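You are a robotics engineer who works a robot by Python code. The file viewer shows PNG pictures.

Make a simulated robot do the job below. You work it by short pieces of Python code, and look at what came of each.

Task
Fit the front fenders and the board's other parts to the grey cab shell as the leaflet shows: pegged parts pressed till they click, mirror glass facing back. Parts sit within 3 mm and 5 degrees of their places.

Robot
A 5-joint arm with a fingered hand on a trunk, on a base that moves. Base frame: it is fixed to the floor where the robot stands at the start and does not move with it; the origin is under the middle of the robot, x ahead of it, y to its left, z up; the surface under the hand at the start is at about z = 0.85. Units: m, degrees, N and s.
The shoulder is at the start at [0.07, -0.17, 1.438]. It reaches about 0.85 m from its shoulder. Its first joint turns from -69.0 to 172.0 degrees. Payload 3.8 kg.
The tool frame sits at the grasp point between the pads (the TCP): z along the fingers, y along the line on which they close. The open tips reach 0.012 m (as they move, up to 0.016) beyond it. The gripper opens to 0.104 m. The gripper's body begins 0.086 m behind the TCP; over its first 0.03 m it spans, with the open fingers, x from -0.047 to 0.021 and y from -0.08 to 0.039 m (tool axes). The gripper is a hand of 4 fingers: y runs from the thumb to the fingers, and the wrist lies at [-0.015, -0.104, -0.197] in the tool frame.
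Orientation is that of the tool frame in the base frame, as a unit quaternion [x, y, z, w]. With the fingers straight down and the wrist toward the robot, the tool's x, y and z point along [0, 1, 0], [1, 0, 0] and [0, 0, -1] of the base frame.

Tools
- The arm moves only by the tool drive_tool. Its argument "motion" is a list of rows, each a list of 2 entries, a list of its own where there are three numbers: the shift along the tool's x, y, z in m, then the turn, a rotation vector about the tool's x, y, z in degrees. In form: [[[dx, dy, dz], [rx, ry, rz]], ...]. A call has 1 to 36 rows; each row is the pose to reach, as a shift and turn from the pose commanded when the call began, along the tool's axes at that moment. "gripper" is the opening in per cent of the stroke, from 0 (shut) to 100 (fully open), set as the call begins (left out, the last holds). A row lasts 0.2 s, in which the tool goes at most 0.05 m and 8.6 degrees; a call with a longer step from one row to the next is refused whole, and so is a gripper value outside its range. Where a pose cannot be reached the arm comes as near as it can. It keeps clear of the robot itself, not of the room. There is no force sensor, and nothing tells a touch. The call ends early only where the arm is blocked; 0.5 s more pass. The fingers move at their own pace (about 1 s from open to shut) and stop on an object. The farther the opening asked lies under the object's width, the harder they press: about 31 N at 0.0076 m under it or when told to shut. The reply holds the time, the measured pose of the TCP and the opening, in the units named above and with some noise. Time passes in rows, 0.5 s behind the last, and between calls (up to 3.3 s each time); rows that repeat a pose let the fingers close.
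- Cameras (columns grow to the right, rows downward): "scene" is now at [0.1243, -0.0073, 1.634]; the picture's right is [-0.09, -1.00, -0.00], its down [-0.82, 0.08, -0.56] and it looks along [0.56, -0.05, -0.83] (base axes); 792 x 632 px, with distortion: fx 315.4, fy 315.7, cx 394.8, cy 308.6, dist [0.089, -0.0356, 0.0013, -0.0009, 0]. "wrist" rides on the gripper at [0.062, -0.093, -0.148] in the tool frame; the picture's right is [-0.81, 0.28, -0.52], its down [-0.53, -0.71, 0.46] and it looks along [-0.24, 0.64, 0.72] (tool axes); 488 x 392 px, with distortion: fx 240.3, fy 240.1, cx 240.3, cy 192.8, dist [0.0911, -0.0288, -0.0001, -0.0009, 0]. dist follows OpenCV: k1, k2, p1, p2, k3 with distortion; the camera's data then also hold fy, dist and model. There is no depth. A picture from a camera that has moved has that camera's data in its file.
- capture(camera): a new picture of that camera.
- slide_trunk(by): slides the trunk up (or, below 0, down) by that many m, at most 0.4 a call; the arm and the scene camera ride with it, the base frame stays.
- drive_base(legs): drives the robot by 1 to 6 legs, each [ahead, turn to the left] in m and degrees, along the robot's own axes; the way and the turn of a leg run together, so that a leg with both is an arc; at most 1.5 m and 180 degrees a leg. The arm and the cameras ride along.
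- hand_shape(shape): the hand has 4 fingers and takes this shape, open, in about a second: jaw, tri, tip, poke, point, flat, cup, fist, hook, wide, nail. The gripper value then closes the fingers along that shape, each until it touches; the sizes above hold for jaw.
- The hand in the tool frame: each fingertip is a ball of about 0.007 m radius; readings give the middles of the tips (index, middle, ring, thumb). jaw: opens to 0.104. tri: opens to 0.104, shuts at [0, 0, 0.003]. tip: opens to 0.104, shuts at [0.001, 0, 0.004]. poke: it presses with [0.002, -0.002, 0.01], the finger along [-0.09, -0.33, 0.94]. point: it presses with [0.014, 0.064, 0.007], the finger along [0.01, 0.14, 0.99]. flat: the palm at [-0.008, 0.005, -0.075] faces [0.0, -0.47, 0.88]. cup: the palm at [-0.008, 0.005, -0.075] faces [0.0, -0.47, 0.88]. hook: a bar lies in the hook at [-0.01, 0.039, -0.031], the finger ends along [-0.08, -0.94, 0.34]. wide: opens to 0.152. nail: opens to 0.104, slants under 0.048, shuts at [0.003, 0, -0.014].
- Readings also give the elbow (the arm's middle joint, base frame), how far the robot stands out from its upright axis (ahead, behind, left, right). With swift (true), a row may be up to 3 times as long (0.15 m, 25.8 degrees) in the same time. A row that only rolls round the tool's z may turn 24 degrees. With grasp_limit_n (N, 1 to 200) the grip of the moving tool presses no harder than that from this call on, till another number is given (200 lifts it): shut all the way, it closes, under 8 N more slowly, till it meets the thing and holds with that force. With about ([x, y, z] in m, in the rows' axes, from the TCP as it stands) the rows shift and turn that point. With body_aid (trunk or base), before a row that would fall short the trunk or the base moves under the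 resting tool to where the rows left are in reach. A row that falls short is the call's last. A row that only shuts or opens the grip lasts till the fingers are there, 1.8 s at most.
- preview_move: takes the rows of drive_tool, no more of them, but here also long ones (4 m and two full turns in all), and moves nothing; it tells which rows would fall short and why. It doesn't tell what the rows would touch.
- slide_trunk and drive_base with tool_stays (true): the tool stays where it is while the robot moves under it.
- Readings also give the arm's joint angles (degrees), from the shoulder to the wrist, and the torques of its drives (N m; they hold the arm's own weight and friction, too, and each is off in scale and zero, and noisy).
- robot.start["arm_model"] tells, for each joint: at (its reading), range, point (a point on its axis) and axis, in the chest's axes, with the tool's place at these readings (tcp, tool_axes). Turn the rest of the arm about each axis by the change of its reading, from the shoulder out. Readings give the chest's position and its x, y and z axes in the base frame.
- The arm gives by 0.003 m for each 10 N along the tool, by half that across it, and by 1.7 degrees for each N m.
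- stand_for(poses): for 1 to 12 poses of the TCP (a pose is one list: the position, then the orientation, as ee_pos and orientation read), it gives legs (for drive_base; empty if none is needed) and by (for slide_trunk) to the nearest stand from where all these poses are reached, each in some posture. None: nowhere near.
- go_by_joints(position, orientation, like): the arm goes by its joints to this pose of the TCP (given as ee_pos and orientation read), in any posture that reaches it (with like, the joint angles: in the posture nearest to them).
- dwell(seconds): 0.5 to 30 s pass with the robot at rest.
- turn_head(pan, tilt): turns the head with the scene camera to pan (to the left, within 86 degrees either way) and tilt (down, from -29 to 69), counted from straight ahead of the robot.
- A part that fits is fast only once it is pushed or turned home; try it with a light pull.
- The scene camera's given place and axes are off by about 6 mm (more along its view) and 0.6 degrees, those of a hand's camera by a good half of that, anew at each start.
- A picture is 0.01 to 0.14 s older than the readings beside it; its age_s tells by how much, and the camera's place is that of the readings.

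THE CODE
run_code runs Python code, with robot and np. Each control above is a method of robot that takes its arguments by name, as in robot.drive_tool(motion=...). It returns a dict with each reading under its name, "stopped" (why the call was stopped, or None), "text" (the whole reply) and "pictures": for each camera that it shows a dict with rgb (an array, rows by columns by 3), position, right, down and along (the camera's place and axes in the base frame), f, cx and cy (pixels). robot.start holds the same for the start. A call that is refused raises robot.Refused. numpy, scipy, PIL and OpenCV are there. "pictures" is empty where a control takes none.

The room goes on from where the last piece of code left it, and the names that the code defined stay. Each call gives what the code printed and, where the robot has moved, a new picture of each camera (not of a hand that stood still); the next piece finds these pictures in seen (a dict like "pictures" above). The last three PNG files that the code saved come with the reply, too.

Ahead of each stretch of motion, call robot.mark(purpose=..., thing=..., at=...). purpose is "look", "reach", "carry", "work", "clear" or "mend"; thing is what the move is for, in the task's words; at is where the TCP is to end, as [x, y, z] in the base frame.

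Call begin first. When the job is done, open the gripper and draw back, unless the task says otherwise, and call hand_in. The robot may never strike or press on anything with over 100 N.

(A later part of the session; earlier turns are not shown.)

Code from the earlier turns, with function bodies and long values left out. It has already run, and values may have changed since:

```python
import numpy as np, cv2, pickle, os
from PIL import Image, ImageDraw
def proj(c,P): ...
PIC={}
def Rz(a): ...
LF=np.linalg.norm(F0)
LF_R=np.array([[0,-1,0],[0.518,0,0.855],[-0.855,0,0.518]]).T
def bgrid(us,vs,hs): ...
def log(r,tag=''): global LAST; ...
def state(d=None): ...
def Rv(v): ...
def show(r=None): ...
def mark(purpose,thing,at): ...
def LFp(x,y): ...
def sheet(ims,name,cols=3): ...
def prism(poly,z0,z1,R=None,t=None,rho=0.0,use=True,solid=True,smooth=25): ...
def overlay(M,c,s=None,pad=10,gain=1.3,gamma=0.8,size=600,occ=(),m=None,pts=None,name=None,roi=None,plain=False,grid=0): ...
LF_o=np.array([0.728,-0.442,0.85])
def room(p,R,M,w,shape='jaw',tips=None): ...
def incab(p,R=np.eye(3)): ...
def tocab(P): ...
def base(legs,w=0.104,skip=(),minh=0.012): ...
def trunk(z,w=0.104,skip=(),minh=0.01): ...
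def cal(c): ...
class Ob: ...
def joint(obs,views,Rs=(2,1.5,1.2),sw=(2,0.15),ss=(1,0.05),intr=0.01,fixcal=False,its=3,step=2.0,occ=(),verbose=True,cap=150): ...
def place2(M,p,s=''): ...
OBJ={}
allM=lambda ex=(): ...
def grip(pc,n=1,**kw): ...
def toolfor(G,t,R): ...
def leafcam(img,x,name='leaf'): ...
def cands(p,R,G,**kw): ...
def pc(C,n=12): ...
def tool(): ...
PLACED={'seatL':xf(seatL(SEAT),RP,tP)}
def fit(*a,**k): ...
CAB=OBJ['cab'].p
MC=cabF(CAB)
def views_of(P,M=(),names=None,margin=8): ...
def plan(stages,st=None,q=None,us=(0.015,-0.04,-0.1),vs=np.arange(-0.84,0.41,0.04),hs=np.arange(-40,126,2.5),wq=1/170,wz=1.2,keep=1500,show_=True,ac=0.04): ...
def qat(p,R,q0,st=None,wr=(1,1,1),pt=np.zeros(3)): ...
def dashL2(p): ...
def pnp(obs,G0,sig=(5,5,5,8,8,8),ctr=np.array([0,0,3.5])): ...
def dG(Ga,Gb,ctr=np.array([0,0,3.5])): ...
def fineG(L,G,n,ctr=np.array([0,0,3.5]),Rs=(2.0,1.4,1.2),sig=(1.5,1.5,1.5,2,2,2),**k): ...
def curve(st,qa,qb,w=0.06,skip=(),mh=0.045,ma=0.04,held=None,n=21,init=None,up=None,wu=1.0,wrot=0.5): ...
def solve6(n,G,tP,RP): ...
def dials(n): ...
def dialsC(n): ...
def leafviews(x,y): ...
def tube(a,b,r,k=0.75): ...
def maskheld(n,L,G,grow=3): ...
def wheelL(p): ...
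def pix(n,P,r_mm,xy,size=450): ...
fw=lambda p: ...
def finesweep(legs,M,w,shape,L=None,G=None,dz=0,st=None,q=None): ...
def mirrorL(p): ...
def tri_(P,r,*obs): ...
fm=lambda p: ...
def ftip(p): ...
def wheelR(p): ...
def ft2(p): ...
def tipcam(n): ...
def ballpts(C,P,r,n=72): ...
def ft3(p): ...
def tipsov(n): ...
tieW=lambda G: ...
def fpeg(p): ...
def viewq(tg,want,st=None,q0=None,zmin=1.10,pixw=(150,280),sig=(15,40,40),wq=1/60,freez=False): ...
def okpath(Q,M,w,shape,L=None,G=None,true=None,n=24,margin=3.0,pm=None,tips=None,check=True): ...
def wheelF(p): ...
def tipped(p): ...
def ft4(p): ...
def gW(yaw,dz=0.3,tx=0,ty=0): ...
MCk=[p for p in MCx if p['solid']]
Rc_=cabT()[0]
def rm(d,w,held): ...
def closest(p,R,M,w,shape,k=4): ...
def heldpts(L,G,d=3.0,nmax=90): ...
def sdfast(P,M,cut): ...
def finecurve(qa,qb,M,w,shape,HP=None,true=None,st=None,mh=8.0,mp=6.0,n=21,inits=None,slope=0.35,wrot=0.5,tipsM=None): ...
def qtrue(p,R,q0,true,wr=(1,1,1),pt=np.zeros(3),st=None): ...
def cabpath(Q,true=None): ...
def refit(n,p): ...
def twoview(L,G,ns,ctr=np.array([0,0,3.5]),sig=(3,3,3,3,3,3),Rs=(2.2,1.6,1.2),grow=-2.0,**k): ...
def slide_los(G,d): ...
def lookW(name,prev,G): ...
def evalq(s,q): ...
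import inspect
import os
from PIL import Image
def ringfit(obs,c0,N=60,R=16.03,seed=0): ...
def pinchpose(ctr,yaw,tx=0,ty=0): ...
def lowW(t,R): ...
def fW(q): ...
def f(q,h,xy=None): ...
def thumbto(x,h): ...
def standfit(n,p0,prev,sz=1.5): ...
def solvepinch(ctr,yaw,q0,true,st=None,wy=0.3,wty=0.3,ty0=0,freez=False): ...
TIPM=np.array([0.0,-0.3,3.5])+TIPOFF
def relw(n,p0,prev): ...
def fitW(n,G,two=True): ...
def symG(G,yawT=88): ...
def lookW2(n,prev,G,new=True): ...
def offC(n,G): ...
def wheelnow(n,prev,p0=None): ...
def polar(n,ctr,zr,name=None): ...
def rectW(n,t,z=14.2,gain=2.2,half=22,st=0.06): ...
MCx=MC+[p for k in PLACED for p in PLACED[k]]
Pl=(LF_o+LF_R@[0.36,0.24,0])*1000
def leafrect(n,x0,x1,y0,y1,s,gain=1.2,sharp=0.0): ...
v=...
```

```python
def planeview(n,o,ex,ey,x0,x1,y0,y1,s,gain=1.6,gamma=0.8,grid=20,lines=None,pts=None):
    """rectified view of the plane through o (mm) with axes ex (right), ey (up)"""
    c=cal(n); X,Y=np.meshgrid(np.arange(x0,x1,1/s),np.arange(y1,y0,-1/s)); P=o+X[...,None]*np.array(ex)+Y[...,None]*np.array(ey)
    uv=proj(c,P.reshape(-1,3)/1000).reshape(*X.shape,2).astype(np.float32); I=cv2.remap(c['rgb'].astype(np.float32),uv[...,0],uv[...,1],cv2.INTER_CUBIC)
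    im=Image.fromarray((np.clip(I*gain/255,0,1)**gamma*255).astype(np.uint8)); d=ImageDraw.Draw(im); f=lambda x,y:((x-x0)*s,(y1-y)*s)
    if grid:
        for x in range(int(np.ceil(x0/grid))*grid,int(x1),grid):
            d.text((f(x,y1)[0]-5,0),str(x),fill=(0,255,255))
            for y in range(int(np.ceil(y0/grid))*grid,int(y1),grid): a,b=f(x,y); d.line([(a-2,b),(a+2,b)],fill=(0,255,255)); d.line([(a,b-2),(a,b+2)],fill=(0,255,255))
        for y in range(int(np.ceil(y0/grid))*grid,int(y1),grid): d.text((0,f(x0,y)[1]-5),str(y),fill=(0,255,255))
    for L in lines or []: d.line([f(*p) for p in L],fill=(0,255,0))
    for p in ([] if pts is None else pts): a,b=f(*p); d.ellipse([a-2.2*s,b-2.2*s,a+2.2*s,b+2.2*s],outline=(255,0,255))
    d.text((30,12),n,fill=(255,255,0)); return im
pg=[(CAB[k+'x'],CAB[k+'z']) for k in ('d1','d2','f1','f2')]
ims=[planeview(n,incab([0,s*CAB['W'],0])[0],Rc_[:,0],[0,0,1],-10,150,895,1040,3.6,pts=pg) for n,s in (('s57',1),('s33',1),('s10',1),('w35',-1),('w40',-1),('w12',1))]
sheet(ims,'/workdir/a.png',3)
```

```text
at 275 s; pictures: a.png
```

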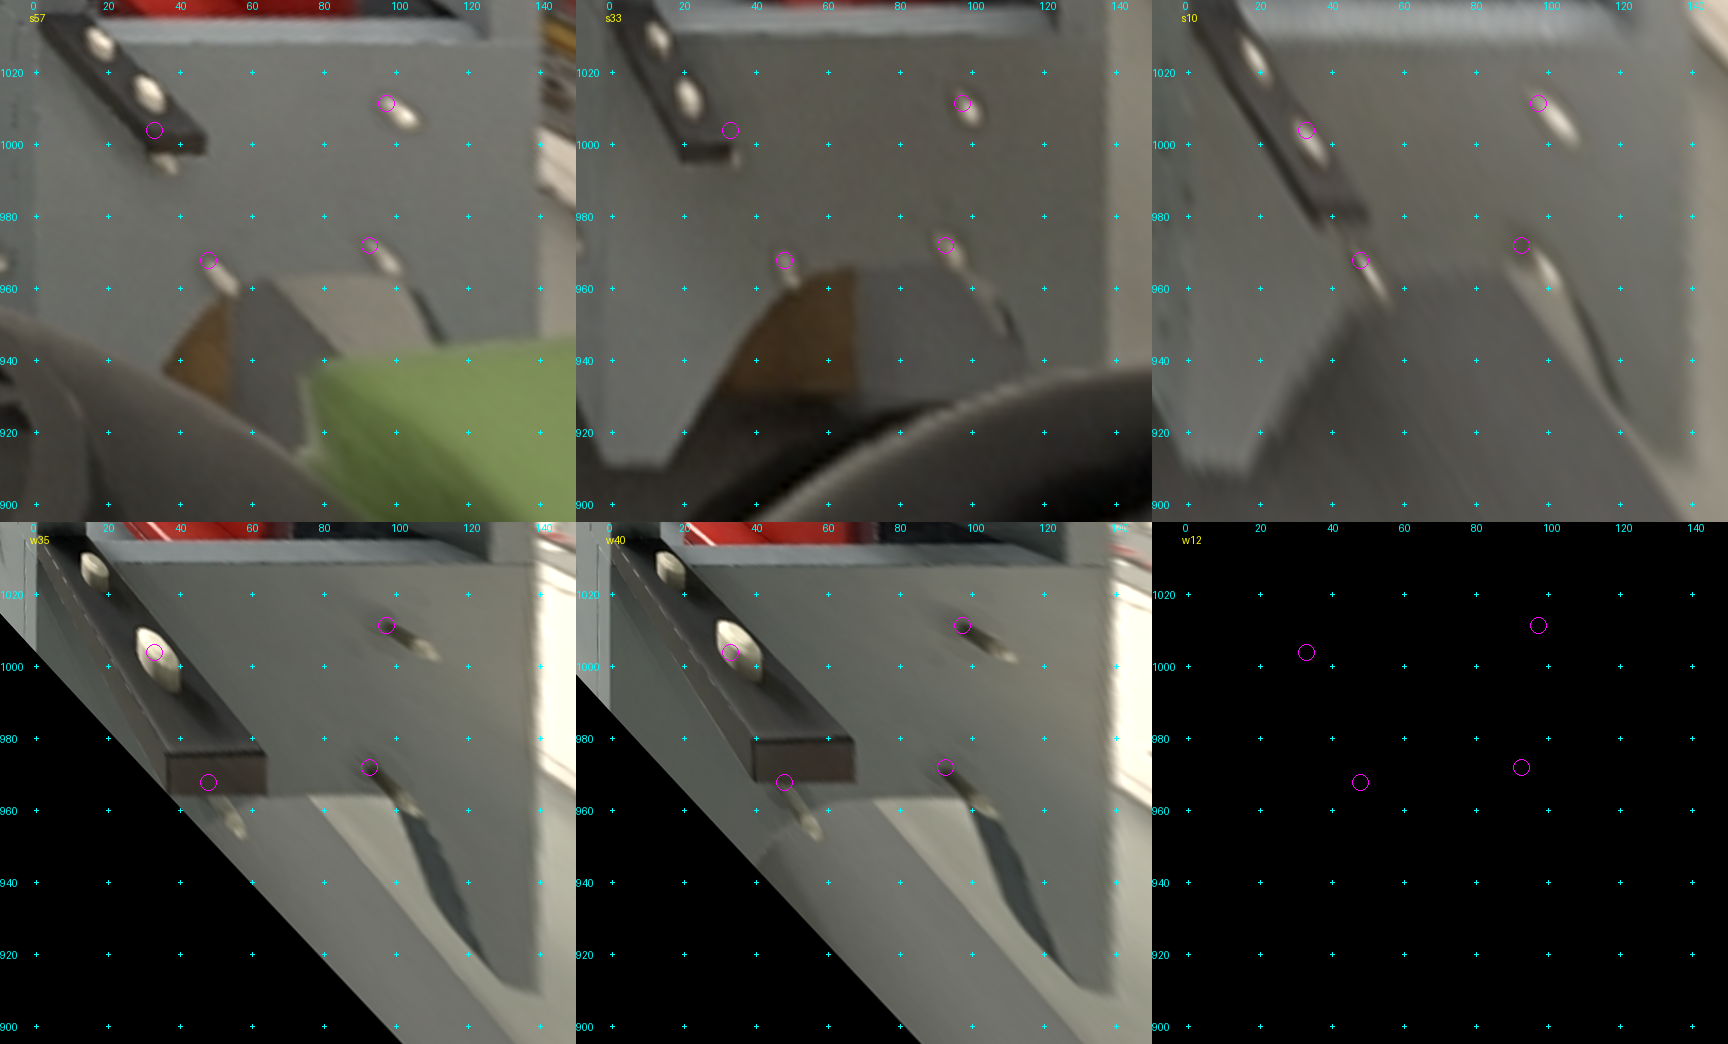

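```python
for n in ('w29','w30','w31','w32','w44','w45','w46','w47','w8','w95','w96'): print(n,None if PIC[n].get('own') is None else PIC[n]['own'].round(1),PIC[n].get('mask') is not None)
def orthoarr(n,u0,u1,v0,v1,z,s=4):
    c=cal(n); V,U=np.meshgrid(np.arange(v1,v0,-1/s),np.arange(u1,u0,-1/s)); P=np.stack([U,V,np.full_like(U,z)],-1)
    uv=proj(c,P.reshape(-1,3)/1000).reshape(*U.shape,2).astype(np.float32); H,W=c['rgb'].shape[:2]
    ok=(uv[...,0]>1)&(uv[...,0]<W-2)&(uv[...,1]>1)&(uv[...,1]<H-2)
    if c.get('mask') is not None: ok&=cv2.remap(cv2.dilate(c['mask'].astype(np.uint8),np.ones((7,7),np.uint8)),uv[...,0],uv[...,1],cv2.INTER_NEAREST)==0
    return cv2.remap(c['rgb'].astype(np.float32),uv[...,0],uv[...,1],cv2.INTER_CUBIC),ok
acc=[]
for n in ('w44','w45','w8','w32'):
    I,ok=orthoarr(n,720,840,-160,0,861); b=I[...,2]; b=b/np.percentile(b[ok&(b>90)],80)
    if n=='w32': ok[:,:150]=False
    acc.append(np.where(ok,b,np.nan))
A=np.nan_to_num(np.nanmin(acc,0)); m=(cv2.GaussianBlur(A.astype(np.float32),(0,0),1.5)>0.62).astype(np.uint8)
cs,_=cv2.findContours(m,cv2.RETR_EXTERNAL,cv2.CHAIN_APPROX_NONE); cnt=max(cs,key=cv2.contourArea)[:,0].astype(float)
im=Image.fromarray(np.clip(A*200,0,255).astype(np.uint8)).convert('RGB').resize((1280,960)); d_=ImageDraw.Draw(im); d_.line([tuple(p*2+1) for p in cnt],fill=(0,255,0)); im.save('/workdir/a.png')
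cuv=np.c_[840-cnt[:,1]/4,-cnt[:,0]/4]
```

```text
w29 [ 0.1 -1.3 -0.3  0.1 -0.1  0.1] True
w30 [-0.  -0.7  0.2  0.1 -0.   0.1] True
w31 [-0.1 -1.7 -0.8  0.2  0.1  0.1] True
w32 [ 0.1 -1.4  0.2 -0.  -0.  -0.1] True
w44 [ 0.4  0.7  0.  -0.  -0.  -0.1] True
w45 [ 0.4  2.1 -0.   0.2  0.1 -0. ] True
w46 [ 0.7  1.1  0.4  0.  -0.  -0. ] True
w47 None True
w8 [ 2.4  1.5  0.8  0.  -0.   0.1] True
w95 [ 0.8  0.9  3.  -0.   0.1  0. ] True
w96 [1.1 0.9 3.1 0.  0.  0. ] True
code253:13: RuntimeWarning: All-NaN axis encountered
  A=np.nan_to_num(np.nanmin(acc,0)); m=(cv2.GaussianBlur(A.astype(np.float32),(0,0),1.5)>0.62).astype(np.uint8)
at 275 s; pictures: a.png
```

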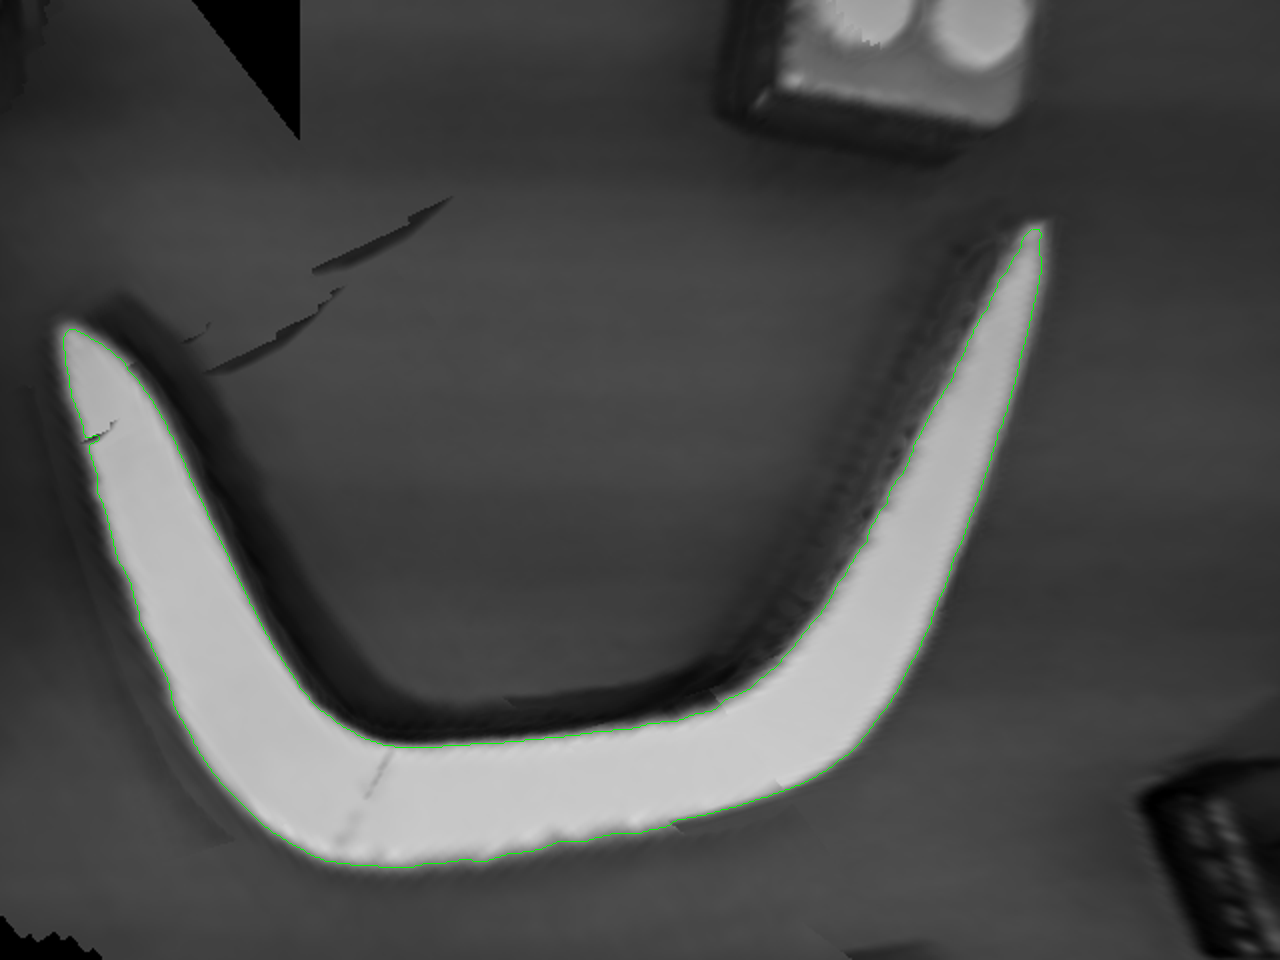

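```python
from scipy.ndimage import gaussian_filter1d
c2=gaussian_filter1d(cuv,5,axis=0,mode='wrap')
# local frame: x towards +v (rear of the cab for the right fender), y towards -u (up)
yawF=90+5.85; o=np.array([739.5,-70.0]); Rl=Rz(yawF)[:2,:2]; loc=(c2-o)@Rl
dl=np.linalg.norm(np.diff(np.r_[loc,loc[:1]],axis=0),axis=1); tg=gaussian_filter1d(np.roll(loc,-1,0)-loc,10,axis=0,mode='wrap'); an=np.unwrap(np.arctan2(tg[:,1],tg[:,0])); ka=np.abs(np.gradient(an))
s=np.r_[0,np.cumsum(dl/11+np.minimum(ka,0.035)/0.33)]; N=int(s[-1]); idx=np.interp(np.arange(N)*s[-1]/N,s[:-1],np.arange(len(loc))).astype(int); FP0=loc[idx]
if np.sum(FP0[:,0]*np.roll(FP0[:,1],-1)-FP0[:,1]*np.roll(FP0[:,0],-1))<0: FP0=FP0[::-1]
e=np.roll(FP0,-1,0)-np.roll(FP0,1,0); FN=np.c_[e[:,1],-e[:,0]]; FN/=np.linalg.norm(FN,axis=1,keepdims=True); print(N)
def fpoly(p): return FP0+FN*np.array([p['n%d'%i] for i in range(N)])[:,None]
def fenderL(p,s=1): return [prism(fpoly(p)*[s,1],0,p['t'],rho=0.5,smooth=60)]
pf={**{'n%d'%i:0.3 for i in range(N)},'t':8.3,'z':852.6,'u1':o[0],'v1':o[1],'yaw1':yawF,'u2':515.5,'v2':-230.,'yaw2':90-4.6}
fM=lambda p: place2(fenderL(p,1),p,'1')+place2(fenderL(p,-1),p,'2')
pf=fit(fM,pf,dict(u2=5,v2=5,yaw2=4),['w95','w8','s69'],Rs=(6,4,2.5,1.5))
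sheet([overlay(fM(pf)[1:],'w95',size=700,gain=1.1),overlay(fM(pf)[:1],'w44',size=700,gain=1.1)],'/workdir/a.png',2)
```

```text
64
u2=514.84(0.06) v2=-226.69(0.17) yaw2=85.77(0.14)
   w95:n139/0.58 w8:n213/0.49 s69:n154/0.38
at 275 s; pictures: a.png
```

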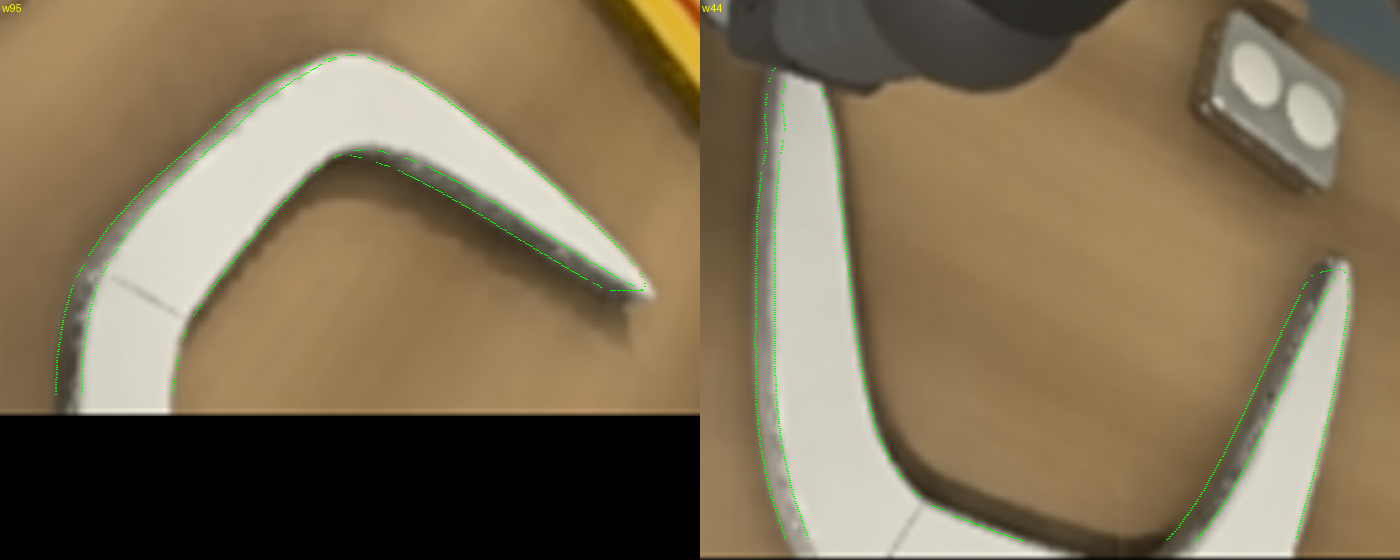

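```python
import time; t0=time.time()
tipi=[i for i in range(N) if FP0[i,1]<-62.5]; print(tipi,FP0[tipi].round(1))
for i in tipi: pf['n%d'%i]=0.3+0.35*(-62.5-FP0[i,1])*(1 if FP0[i,0]<0 else 0.6)
sig={**{'n%d'%i:(0.8 if i in tipi else 0.5) for i in range(N)},'t':1.5,'z':0.5,'u1':1,'v1':1,'yaw1':0.5,'u2':2,'v2':2,'yaw2':2}
OBJ['fenders']=Ob('fenders',fM,pf,sig)
others=[Ob(k,OBJ[k].fn,OBJ[k].p,{}) for k in ('doors','panel','bumper','grille','lamps','roof')]
VF=['w29','w30','w32','w44','w45','w46','w8','w95','w96','s69','s74','s95','s102']
keep={v:None if PIC[v].get('own') is None else PIC[v]['own'].copy() for v in VF}
joint([OBJ['fenders']]+others,VF,Rs=(2,1.5,1.2),fixcal=True,its=2,cap=300,step=1.5)
pf=OBJ['fenders'].p; print({k:round(v,2) for k,v in pf.items() if k[0]!='n'},OBJ['fenders'].sd['t'],time.time()-t0)
sheet([overlay(fM(pf)[1:],'w95',size=600,gain=1.1),overlay(fM(pf)[:1],'w44',size=600,gain=1.1),overlay(fM(pf)[:1],'w30',size=600,gain=1.3),overlay(fM(pf)[:1],'w32',size=600,gain=1.3)],'/workdir/a.png',2)
```

```text
[0, 1, 27, 28, 29, 30, 63] [[-65.7 -65. ]
 [-64.5 -64. ]
 [ 52.  -63.7]
 [ 53.7 -64.7]
 [ 55.3 -64.6]
 [ 55.9 -63. ]
 [-66.6 -64.2]]
wrist [ 0.09  1.05  0.28  0.32  0.32 -0.08  0.   -0.   -0.   -0.  ] [0. 0. 0. 0. 0. 0. 0. 0. 0. 0.]
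scene [ 5.78  8.07 10.81 -0.46  0.23  0.5  -0.   -0.   -0.    0.  ] [0. 0. 0. 0. 0. 0. 0. 0. 0. 0.]
w29 356 0.25 own(C) [0.1 1.3 0.3] [0.15 0.01 0.13]
w30 374 0.27 own(C) [ 0.3  0.6 -0.5] [-0.02  0.02  0.13]
w32 513 0.27 own(C) [ 0.5  1.1 -0.1] [-0.02  0.    0.05]
w44 343 0.22 own(C) [-0.3 -0.9 -1.1] [-0.12  0.01  0.09]
w45 282 0.21 own(C) [-0.5 -1.4 -0.2] [0.08 0.02 0.04]
w46 295 0.2 own(C) [-0.1 -1.1 -0.1] [0.05 0.06 0.02]
w8 1087 0.18 own(C) [ 2.4  1.2 -0.9] [-0.04  0.05 -0.06]
w95 448 0.13 own(C) [ 1.3  1.  -1.2] [0.11 0.08 0.09]
w96 398 0.14 own(C) [-0.5  1.6 -0.2] [0.06 0.12 0.08]
s69 1512 0.2 own(C) [-0.3 -0.  -0.4] [0.01 0.02 0.05]
s74 1673 0.19 own(C) [-0.4  0.2 -0.3] [-0.01  0.01  0.04]
s95 788 0.22 own(C) [-0.7  0.3  0. ] [ 0.03  0.01 -0.02]
s102 1407 0.22 own(C) [-0.6 -0.1 -0. ] [ 0.01 -0.    0.02]
{'t': 8.2, 'z': 852.7, 'u1': 739.63, 'v1': -69.99, 'yaw1': 95.81, 'u2': 514.67, 'v2': -227.0, 'yaw2': 85.77} 0.05751705020774922 7.103531360626221
at 275 s; pictures: a.png
```

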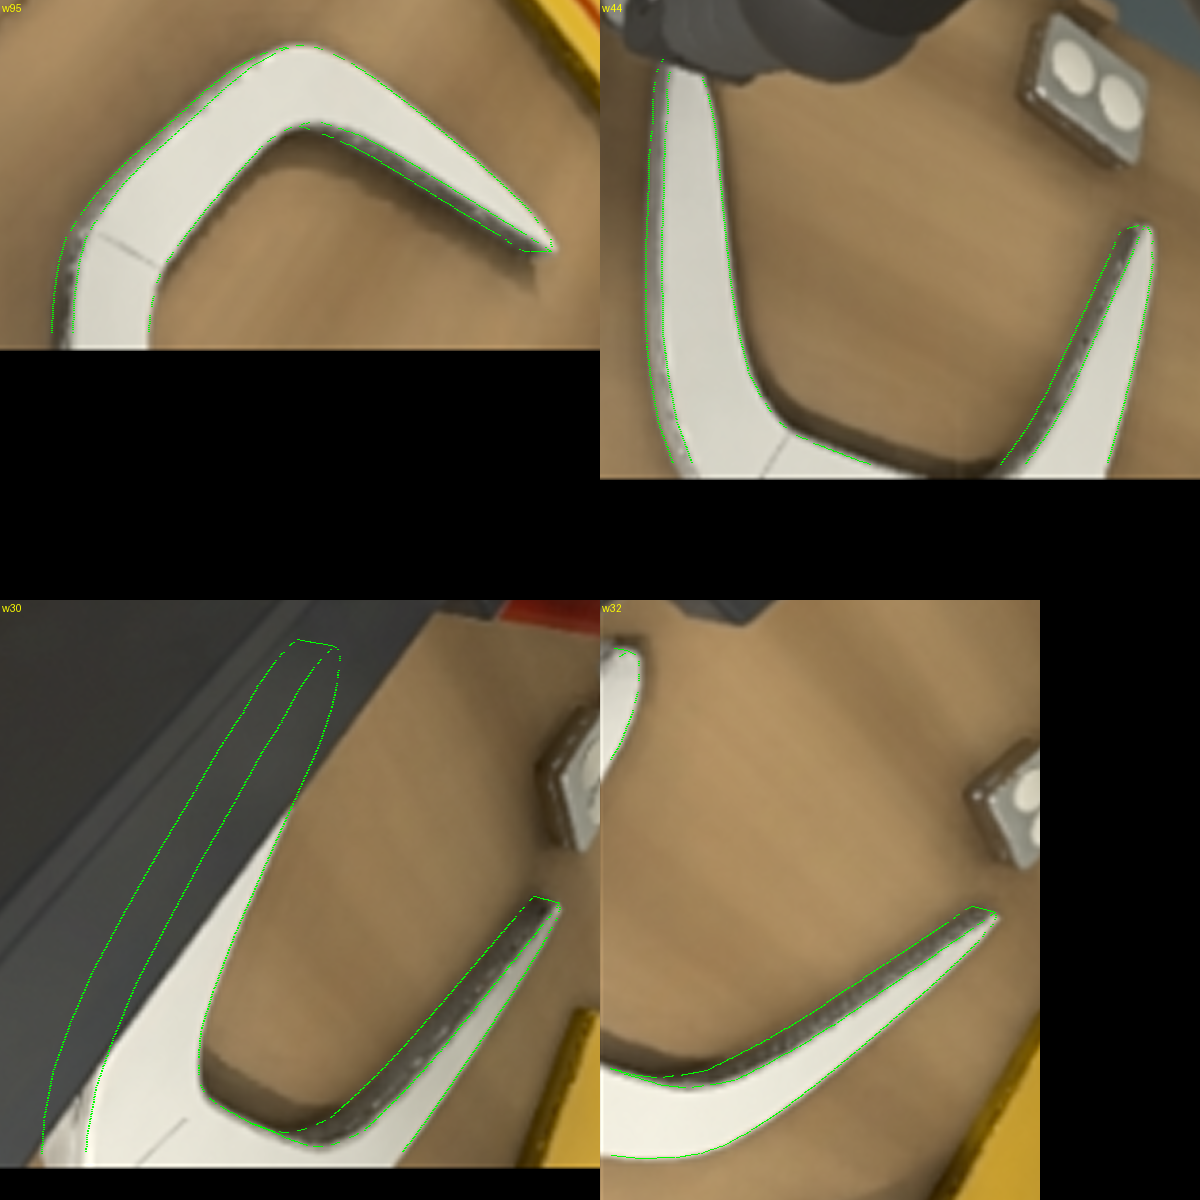

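```python
FPOLY=fpoly(pf); LfR=fenderL(pf,1); LfL=fenderL(pf,-1)
print(FPOLY.round(1).tolist())
def onwall(poly,X0,Z0,a): return poly@Rz(a)[:2,:2].T+[X0,Z0]
pl=onwall(FPOLY,80.3,973.5,0); pl=np.r_[pl,pl[:1]]
ims=[planeview(n,incab([0,s*CAB['W'],0])[0],Rc_[:,0],[0,0,1],-5,145,900,990,5.5,pts=pg,lines=[pl],gain=1.8) for n,s in (('s57',1),('s33',1),('w35',-1),('w40',-1))]
sheet(ims,'/workdir/a.png',2)
```

```text
[[-65.5, -66.9], [-63.8, -64.5], [-61.6, -60.7], [-56.8, -53.4], [-51.9, -45.5], [-47.0, -38.0], [-41.6, -29.6], [-36.5, -22.9], [-31.9, -17.8], [-27.8, -13.7], [-23.0, -11.5], [-18.6, -9.8], [-13.0, -9.0], [-4.1, -8.7], [5.4, -8.6], [14.9, -9.0], [19.6, -9.4], [23.0, -10.7], [26.0, -12.8], [29.2, -15.7], [31.9, -20.2], [34.9, -26.8], [38.2, -35.7], [41.5, -45.4], [44.1, -53.0], [47.0, -58.3], [49.6, -61.8], [51.8, -63.9], [53.4, -65.6], [55.7, -65.3], [56.2, -63.1], [56.5, -60.7], [56.2, -56.3], [54.9, -51.4], [54.4, -47.1], [52.7, -39.8], [51.1, -32.2], [49.1, -24.2], [46.8, -16.5], [44.4, -11.0], [41.6, -6.0], [37.4, -1.3], [33.8, 1.9], [30.2, 4.0], [25.9, 4.8], [20.2, 5.4], [11.4, 5.3], [4.3, 4.8], [-4.6, 4.2], [-11.9, 3.8], [-20.7, 2.9], [-28.1, 1.2], [-32.9, -0.4], [-37.0, -2.8], [-40.7, -6.4], [-44.7, -11.6], [-48.4, -17.8], [-52.9, -26.3], [-57.0, -35.0], [-61.1, -44.2], [-64.4, -52.6], [-66.6, -59.2], [-66.8, -62.3], [-67.7, -64.5]]
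at 275 s; pictures: a.png
```

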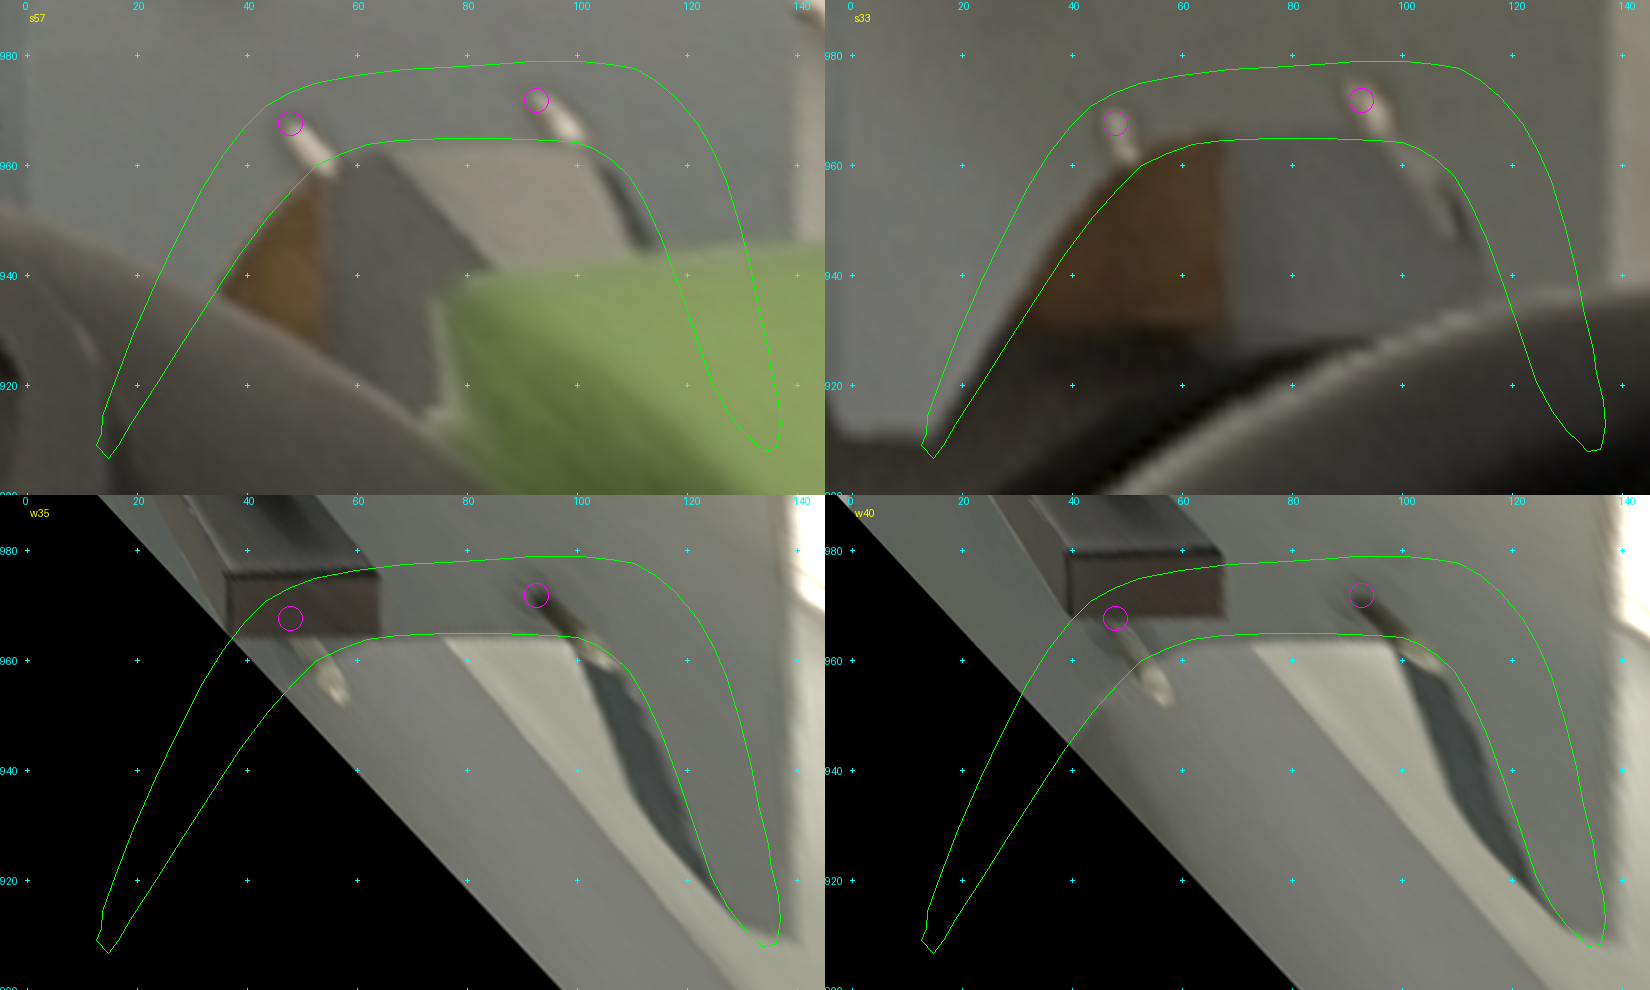

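```python
for i,s in enumerate(MC):
    A=tocab(np.r_[s['A'],s['B']])
    if np.ptp(A,axis=0).max()>8: print(i,A.min(0).round(1),A.max(0).round(1),len(s['poly']),s['solid'],s['use'],s['rho'],s.get('mmpx'))
print(len(MC),len(MCk)); print(MC[0]['poly'].round(1).tolist(),MC[0]['z'],MC[0]['R'])
print([ (i,s.get('mmpx'),s['rho'],len(s['poly']),s['use']) for i,s in enumerate(MC)][-3:])
```

```text
0 [ -0.   69.3 908.8] [ 140.    75.1 1028.7] 8 True True 0.0 None
1 [  -0.    60.5 1027.7] [  14.    75.  1084.6] 4 True True 0.0 None
2 [ 126.    60.4 1027.7] [ 140.    75.1 1084.6] 4 True True 0.0 None
3 [   0.1   75.  1030.6] [  13.6  104.  1036.9] 4 True True 0.0 None
4 [   0.    60.5 1027.7] [   2.9   60.5 1084.6] 4 True True 0.0 None
5 [   7.2   60.5 1027.7] [  14.    60.5 1084.6] 4 True True 0.0 None
6 [  0.1 -74.8 908.8] [ 140.   -69.1 1028.7] 8 True True 0.0 None
7 [   0.1  -74.8 1027.7] [  14.1  -60.3 1084.6] 4 True True 0.0 None
8 [ 126.1  -74.7 1027.7] [ 140.   -60.  1084.6] 4 True True 0.0 None
9 [   0.3 -103.8 1030.6] [  13.7  -74.8 1036.9] 4 True True 0.0 None
10 [   0.1  -60.3 1027.7] [   3.   -60.3 1084.6] 4 True True 0.0 None
11 [   7.3  -60.3 1027.7] [  14.1  -60.3 1084.6] 4 True True 0.0 None
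12 [  0.  -74.8 908.8] [   9.9   75.  1028.5] 4 True True 0.0 None
13 [133.9 -74.7 969.2] [ 140.    75.  1042.6] 4 True True 0.0 None
14 [ 134.2  -74.2 1074.7] [ 140.    74.6 1084.6] 4 True True 0.0 None
15 [ 10.  -69.  969.2] [133.9  69.3 972.3] 4 True True 0.0 None
16 [-23.9 -95.8 851. ] [164.2  96.1 857. ] 4 True True 0.0 None
49 61
[[0.0, 908.8], [13.2, 908.8], [51.1, 963.6], [88.9, 963.6], [126.8, 908.8], [140.0, 908.8], [140.0, 1028.7], [0.0, 1028.7]] (-74.88380307711671, -69.2446050165427) [[ 0.9999  0.     -0.0104]
 [-0.0104  0.     -0.9999]
 [ 0.      1.      0.    ]]
[(46, 0.85, 0.9, 12, True), (47, 0.85, 0.9, 12, True), (48, 0.85, 0.9, 12, True)]
at 275 s; pictures: none, as the robot has not moved
```

```python
MC_old=list(MC)
def archM(p):
    inner=onwall(FPOLY[1:29],p['X'],p['Z'],p['a']); poly=np.r_[[(0,908.8),(inner[0,0]-0.3,908.8)],inner[1:-1],[(inner[-1,0]+1,908.8),(140,908.8),(140,1028.7),(0,1028.7)]]
    return [prism(poly,*MC_old[i]['z'],R=MC_old[i]['R'],t=MC_old[i]['t'],smooth=30) for i in (0,6)]
rest=[s for i,s in enumerate(MC_old) if i not in (0,6)]
pa=dict(X=79.6,Z=972.7,a=0)
for V in (['w35','w38','w39','w40','w41'],['s57','s58','s61','s33','s10','s55'],['w35','w39','w41','s57','s61','s33','s10','s55']):
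    pa_=fit(lambda p:archM(p)+rest,pa,dict(X=2,Z=2,a=2),V,Rs=(2.5,1.6,1.2),own=np.array([1.5]*3+[0.1]*3),verbose=False); print({k:round(v,2) for k,v in pa_.items()},{k:round(v,2) for k,v in fit.sd.items()})
pa=pa_
pl=onwall(FPOLY,pa['X'],pa['Z'],pa['a']); pl=np.r_[pl,pl[:1]]
ims=[planeview(n,incab([0,s*CAB['W'],0])[0],Rc_[:,0],[0,0,1],-5,145,900,990,5.5,pts=pg,lines=[pl],gain=1.8) for n,s in (('s57',1),('w39',-1))]
sheet(ims,'/workdir/a.png',2)
```

```text
{'X': 78.14, 'Z': 972.42, 'a': 1.23} {'X': np.float64(0.18), 'Z': np.float64(0.06), 'a': np.float64(0.14)}
{'X': 78.49, 'Z': 972.49, 'a': 0.84} {'X': np.float64(0.57), 'Z': np.float64(0.22), 'a': np.float64(0.56)}
{'X': 78.21, 'Z': 972.46, 'a': 1.12} {'X': np.float64(0.23), 'Z': np.float64(0.08), 'a': np.float64(0.17)}
at 275 s; pictures: a.png
```

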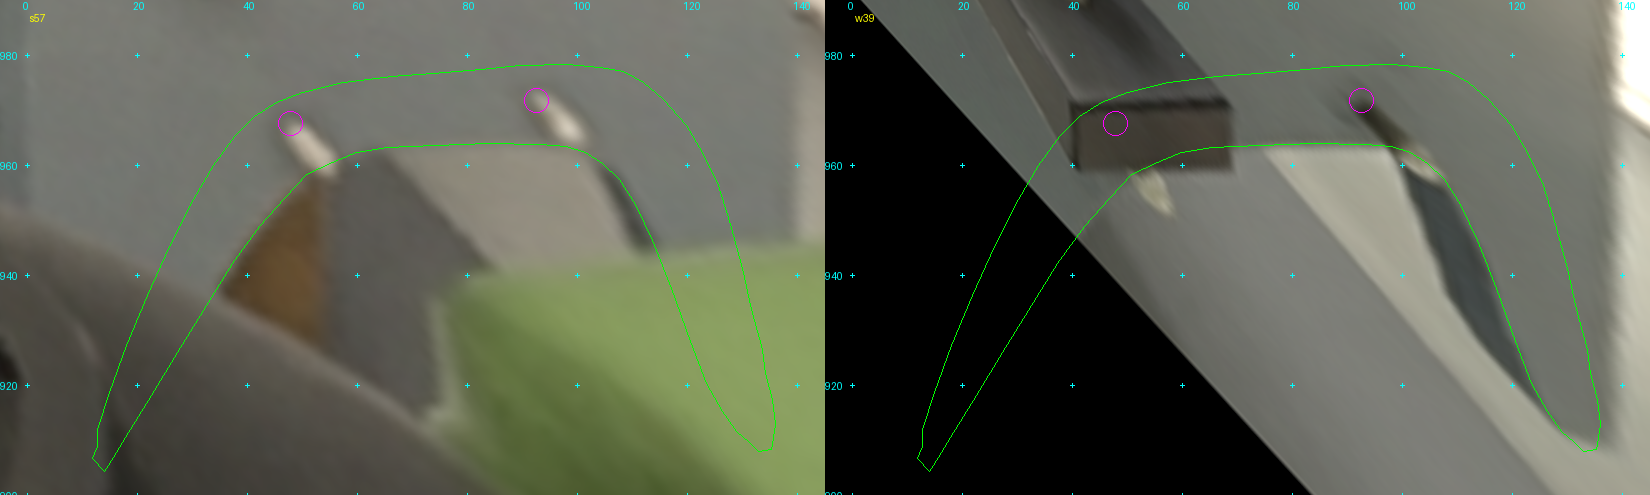

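```python
pa=dict(X=78.7,Z=972.6,a=0.4)
def setMC():
    global MC,MCx
    A=archM(pa); MC=list(MC_old); MC[0],MC[6]=A; MCx=MC+[p for k in PLACED for p in PLACED[k]]
setMC()
RW={'R':np.array([[1,0,0],[0,0,1],[0,-1,0.]]).T,'L':np.array([[-1,0,0],[0,0,1],[0,1,0.]]).T,'F':np.array([[0,-1,0],[0,0,1],[-1,0,0.]]).T}
def wallpose(side,a,z,ang=0):
    """a: cab x for the sides, cab y for the front; ang: turn as seen by the viewer"""
    P={'R':[a,-CAB['W'],z],'L':[a,CAB['W'],z],'F':[0,a,z]}[side]; return incab(P,RW[side]@Rz(ang))
RG0=np.diag([1.,-1,-1])
def gripG(gx,gy,h=8.3,ang=0,tx=0,ty=0,mid=None):
    """middle between the tips at (gx,gy,h) in the part's frame"""
    Rt=Rz(ang)@RG0@Rv([tx,ty,0]); m=TIPM if mid is None else mid; p=np.array([gx,gy,h])-Rt@m; return -Rt.T@p,Rt.T
tFR,RFR=wallpose('R',pa['X'],pa['Z'],pa['a']); tFL,RFL=wallpose('L',pa['X'],pa['Z'],-pa['a'])
bFR=(np.array([pf['u1'],pf['v1'],pf['z']]),Rz(pf['yaw1'])); bFL=(np.array([pf['u2'],pf['v2'],pf['z']]),Rz(pf['yaw2']))
GfR=gripG(0,-2); GfL=gripG(0,-2)
for G,b,t,L in ((GfR,bFR,(tFR,RFR),LfR),(GfL,bFL,(tFL,RFL),LfL)):
    p,R=toolfor(G,*b); print('pick',p,R[:,1].round(2),room(p*1000,R,allM(('cab','fenders')),30,'tri'))
    p,R=toolfor(G,*t); print('place',p,R[:,2].round(2),room(p*1000,R,MCx,13,'tri'),room(p*1000,R,MCx,24,'tri'))
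stg=[dict(poses=[(*toolfor(GfR,*bFR),0,'pick R')],ws=0.15),dict(poses=[(*toolfor(GfR,tFR,RFR),0,'place R')],ws=0.3),dict(poses=[(*toolfor(GfL,*bFL),0,'pick L')],ws=0.15),dict(poses=[(*toolfor(GfL,tFL,RFL),0,'place L')],ws=0.3)]
out=plan(stg)
```

```text
pick [ 0.742  -0.0715  0.865 ] [0.99 0.1  0.  ] {'index': 53.4, 'middle': 49.8, 'ring': 42.0, 'thumb': 5.0, 'palm': 69.1, 'wrist': 98.6, 'cam': 136.8}
place [ 0.4968 -0.6805  0.9704] [0.01 1.   0.  ] {'index': 4.2, 'middle': 4.1, 'ring': 32.2, 'thumb': 2.1, 'palm': 78.9, 'wrist': 93.8, 'cam': 144.9} {'index': 8.3, 'middle': 8.4, 'ring': 32.2, 'thumb': 2.1, 'palm': 78.9, 'wrist': 93.8, 'cam': 144.9}
pick [ 0.5167 -0.2289  0.865 ] [ 1.   -0.07  0.  ] {'index': 61.9, 'middle': 52.2, 'ring': 62.5, 'thumb': 88.9, 'palm': 91.4, 'wrist': 135.7, 'cam': 150.6}
place [ 0.5021 -0.5062  0.9704] [-0.01 -1.    0.  ] {'index': 3.9, 'middle': 3.9, 'ring': 33.6, 'thumb': 1.9, 'palm': 79.7, 'wrist': 107.9, 'cam': 118.3} {'index': 8.1, 'middle': 8.3, 'ring': 33.6, 'thumb': 1.9, 'palm': 79.7, 'wrist': 107.9, 'cam': 118.3}
cost 9.88
  pick R         u 0.015 v -0.36 h  68 z 1.380 q [ 30.  32.  41. -50.  50.] sens [-0.1 -1.2  0.8] arm 0.086 [[0.0, 22.39], [0.12, 0.0], [0.0, 27.28]]
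  place R        u -0.100 v -0.64 h  68 z 1.437 q [ -50.   58.   52.   58. -137.] sens [ 2.5 -0.4 -3.7] arm 0.087 [[-0.3, 0.0]]
  pick L         u -0.040 v -0.16 h  40 z 1.416 q [-16.  33.  98. -58.  60.] sens [ 0.8 -0.8  0.7] arm 0.098 [[0.0, 15.37], [0.48, 0.0], [0.0, -42.87]]
  place L        u -0.040 v -0.16 h  40 z 1.426 q [  -6.   43.   74. -102.  -58.] sens [-1.  -1.3  1.4] arm 0.072 [[0.0, 0.0]]
at 275 s; pictures: none, as the robot has not moved
```

```python
def listc(p,R,n=14,us=(0.015,-0.04,-0.1,-0.16),vs=np.arange(-0.84,0.3,0.04),key=None,zmax=1.45,**k):
    GG=bgrid(us,vs,np.arange(-40,126,2.5)); C=cands(p,R,GG,w=0.03,ac=0.04,mm=10,**k); C=C[C[:,3]<zmax]
    c=np.linalg.norm(C[:,9:12],axis=1) if key is None else key(C); C=C[np.argsort(c)]; o=[]
    for r in C:
        if all(np.abs(r[4:9]-x[4:9]).max()>18 for x in o): o.append(r)
        if len(o)>=n: break
    pc(np.array(o),n); return np.array(o)
print('place R'); _=listc(*toolfor(GfR,tFR,RFR),n=18)
print('pick R'); _=listc(*toolfor(GfR,*bFR),n=12)
```

```text
place R
  u 0.01 v -0.40 h   8 z 0.854 q [ -8. 126.  73.  95. -92.] sens [-2.2 -0.3 -1.2] arm 0.082
  u -0.10 v -0.84 h  42 z 0.858 q [ -4. 134.  94.  49. -64.] sens [-1.2 -2.3 -0.8] arm 0.079
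  u -0.10 v -0.64 h  28 z 0.864 q [ -6. 128.  85.  69. -78.] sens [-2.1 -1.6 -1.1] arm 0.071
  u 0.01 v -0.84 h  70 z 1.443 q [ -50.   55.   95.   13. -139.] sens [ 0.3  1.6 -2.6] arm 0.087
  u 0.01 v -0.56 h  12 z 0.891 q [ -1. 128. 103.  66. -83.] sens [-2.2 -1.9 -1.2] arm 0.083
  u -0.04 v -0.36 h  12 z 0.889 q [ -20.  123.   53.  104. -100.] sens [-3.   0.6 -1.1] arm 0.087
  u 0.01 v -0.36 h   2 z 1.064 q [ -34.  121.   78.   80. -117.] sens [-3.4  0.1  0.4] arm 0.087
  u -0.04 v -0.80 h  35 z 0.918 q [ -3. 132. 113.  37. -69.] sens [-1.2 -3.2 -0.7] arm 0.078
  u 0.01 v -0.48 h   5 z 1.024 q [ -22.  124.  100.   63. -105.] sens [-3.2 -1.4 -0.1] arm 0.087
  u -0.10 v -0.84 h  75 z 1.441 q [ -44.   60.   71.   32. -130.] sens [ 1.7  1.3 -3.1] arm 0.087
  u -0.04 v -0.56 h  65 z 1.450 q [ -55.   53.   49.   65. -145.] sens [ 1.7 -0.9 -3.3] arm 0.087
  u 0.01 v -0.28 h   5 z 1.069 q [ -42.  116.   57.   96. -124.] sens [-4.   1.6  0.6] arm 0.067
  u -0.16 v -0.84 h  45 z 1.059 q [-25. 118.  94.  35. -86.] sens [-2.8 -3.2  0.9] arm 0.087
  u 0.01 v -0.56 h  10 z 1.091 q [ -27.  121.  112.   44. -107.] sens [-3.7 -2.7  0.8] arm 0.087
  u 0.01 v -0.48 h  70 z 1.445 q [ -56.   42.   30.   83. -152.] sens [ 1.9 -2.5 -3.5] arm 0.084
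  u -0.16 v -0.84 h  82 z 1.439 q [ -40.   58.   47.   49. -127.] sens [ 3.1  0.7 -3.5] arm 0.087
  u 0.01 v -0.44 h   8 z 1.176 q [ -43.  115.   92.   58. -124.] sens [-4.2 -0.9  2.1] arm 0.087
  u -0.16 v -0.60 h  30 z 1.092 q [ -32.  113.   79.   60. -103.] sens [-4.7 -1.6  1.3] arm 0.087
pick R
  u -0.04 v -0.04 h  15 z 1.294 q [ 56.   6.  26. -46.   5.] sens [-0.2 -0.9  0.1] arm 0.086
  u 0.01 v -0.12 h  35 z 1.428 q [ 33.  17.  38. -38.  24.] sens [ 0.1 -1.   0.4] arm 0.086
  u 0.01 v 0.04 h   0 z 1.215 q [ 49.  -4.  57. -69.  -4.] sens [ 0.1 -1.1 -0. ] arm 0.048
  u -0.04 v -0.12 h  28 z 1.258 q [ 47.  13.  49. -61.  15.] sens [-0.1 -1.1  0.1] arm 0.073
  u 0.01 v -0.24 h  55 z 1.426 q [ 27.  27.  41. -42.  42.] sens [ 0.1 -1.   0.6] arm 0.086
  u 0.01 v -0.16 h  35 z 1.291 q [ 32.  17.  69. -68.  24.] sens [ 0.2 -1.2  0.3] arm 0.053
  u 0.01 v -0.32 h  58 z 1.304 q [ 31.  28.  61. -67.  42.] sens [ 0.2 -1.3  0.5] arm 0.070
  u -0.04 v -0.36 h  62 z 1.277 q [ 46.  32.  37. -57.  38.] sens [-0.7 -1.5  0.5] arm 0.086
  u 0.01 v -0.08 h 100 z 1.431 q [-54.  50.  38.   0. 131.] sens [ 1.5  0.5 -0.9] arm 0.086
  u -0.10 v -0.28 h  52 z 1.123 q [ 64.  31.  36. -69.  22.] sens [-1.4 -1.6 -0.1] arm 0.049
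  u -0.10 v -0.04 h  20 z 1.007 q [ 85.  13.  21. -69.   2.] sens [-2.1 -0.9 -0.3] arm 0.045
  u 0.01 v 0.12 h 105 z 1.175 q [134. 136.  49. -80. -53.] sens [ 1.1 -2.2 -0.1] arm 0.040
at 275 s; pictures: none, as the robot has not moved
```

```python
pK,RK=toolfor(GfR,*bFR)
st=state()
for hh in (60,62,64,66):
    ch=(st[2]+hh)/2; L=(0.015-st[0])/np.cos(np.radians(ch)); b=np.array([0.015,st[1]+L*np.sin(np.radians(ch)),hh])
    C=cands(pK,RK,b[None],w=0.03,ac=0.03,mm=8); pc(C)
    C=cands(*toolfor(GfR,tFR,RFR),np.c_[np.full(12,b[0]),np.full(12,b[1]),np.arange(0,12)],w=0.03,ac=0.03,mm=8); 
    if hh==62: print('   place from there'); pc(C,24)
```

```text
u 0.01 v -0.36 h  62 z 1.290 q [ 33.  30.  59. -68.  45.] sens [ 0.1 -1.3  0.5] arm 0.065
   place from there
  u 0.01 v -0.36 h   3 z 0.955 q [ -22.  124.   74.   90. -106.] sens [-2.8 -0.  -0.5] arm 0.087
  u 0.01 v -0.36 h   3 z 1.089 q [ -37.  119.   78.   78. -120.] sens [-3.5  0.1  0.7] arm 0.087
  u 0.01 v -0.36 h   4 z 0.921 q [ -19.  125.   71.   94. -103.] sens [-2.6 -0.  -0.8] arm 0.087
  u 0.01 v -0.36 h   4 z 1.120 q [ -40.  117.   78.   76. -123.] sens [-3.8  0.2  1.1] arm 0.087
  u 0.01 v -0.36 h   5 z 0.896 q [ -16.  125.   69.   97. -100.] sens [-2.5 -0.  -0.9] arm 0.087
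  u 0.01 v -0.36 h   5 z 1.142 q [ -43.  116.   78.   74. -125.] sens [-4.   0.3  1.5] arm 0.087
  u 0.01 v -0.36 h   6 z 0.875 q [-14. 125.  66. 100. -98.] sens [-2.4  0.  -1.1] arm 0.087
  u 0.01 v -0.36 h   6 z 1.160 q [ -45.  114.   77.   73. -127.] sens [-4.2  0.4  1.8] arm 0.087
  u 0.01 v -0.36 h   7 z 0.858 q [-13. 125.  64. 102. -96.] sens [-2.3  0.1 -1.2] arm 0.086
  u 0.01 v -0.36 h   7 z 1.176 q [ -47.  113.   77.   73. -128.] sens [-4.4  0.5  2.2] arm 0.087
  u 0.01 v -0.36 h   8 z 1.189 q [ -48.  111.   76.   72. -129.] sens [-4.6  0.6  2.5] arm 0.087
  u 0.01 v -0.36 h   9 z 1.201 q [ -49.  110.   75.   72. -131.] sens [-4.9  0.7  2.9] arm 0.087
  u 0.01 v -0.36 h  10 z 1.212 q [ -51.  109.   75.   71. -132.] sens [-5.2  0.9  3.3] arm 0.087
  u 0.01 v -0.36 h  11 z 1.222 q [ -52.  107.   74.   71. -133.] sens [-5.5  1.1  3.8] arm 0.087
  u 0.01 v -0.36 h  64 z 1.335 q [ 31.  31.  52. -60.  47.] sens [ 0.  -1.2  0.6] arm 0.086
  u 0.01 v -0.36 h  66 z 1.370 q [ 30.  32.  45. -53.  49.] sens [-0.  -1.2  0.7] arm 0.086
at 275 s; pictures: none, as the robot has not moved
```

```python
mark('clear','steering wheel',tool()[0]+[0,0,0.075])
r=grip(41,grasp_limit_n=200)
assert finesweep([],MCx,42,'tip',dz=0.07)>1
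r=trunk(1.338,w=0.045,skip=('cab',))
mark('reach','right fender',pK+[0,0,0.025])
st=state(); hh=64.2; ch=(st[2]+hh)/2; th=np.radians(hh-st[2]); L=(0.015-st[0])/np.cos(np.radians(ch))*(th/2)/np.sin(th/2); legs=[[L,hh-st[2]]]
assert finesweep(legs,MCx,42,'tip')>8
r=base(legs,w=0.045,skip=('cab',))
r=log(robot.hand_shape(shape='tri'),'shape'); print(r['fingertips']); show()
```

```text
grip None 0.0426 [[0.0005, 0.0279, 0.004], [-0.0077, -0.0043, -0.0469], [-0.0238, -0.0061, -0.0553], [-0.001, -0.0288, 0.0032]]
fine sweep {'hand': 3.9}
trunk None [-0.0779 -0.4388 17.8271  1.3396]
fine sweep {'hand': 37.0}
{'hand': 0.17, 'arm': 0.156, 'umax': 0.015, 'end': array([ 0.015 , -0.358 , 64.2   ,  1.3396])}
base None [ 0.0162 -0.3585 63.9993  1.338 ]
[[0.0082, 0.0587, 0.0026], [-0.0091, 0.0557, 0.0039], [-0.0252, -0.0077, -0.0548], [0.0, -0.0592, 0.0024]]
t 281.3 stop None | st [ 0.0153 -0.3575 63.9936  1.3387] q [-35.1 131.2 109.9  20.1  83.3] 
  tcp [ 0.4856 -0.048   1.1126] y [-0.5602  0.8283  0.0086] z [ 0.0905  0.0716 -0.9933] w 0.0979 tri
at 281 s; pictures: scene, wrist
```

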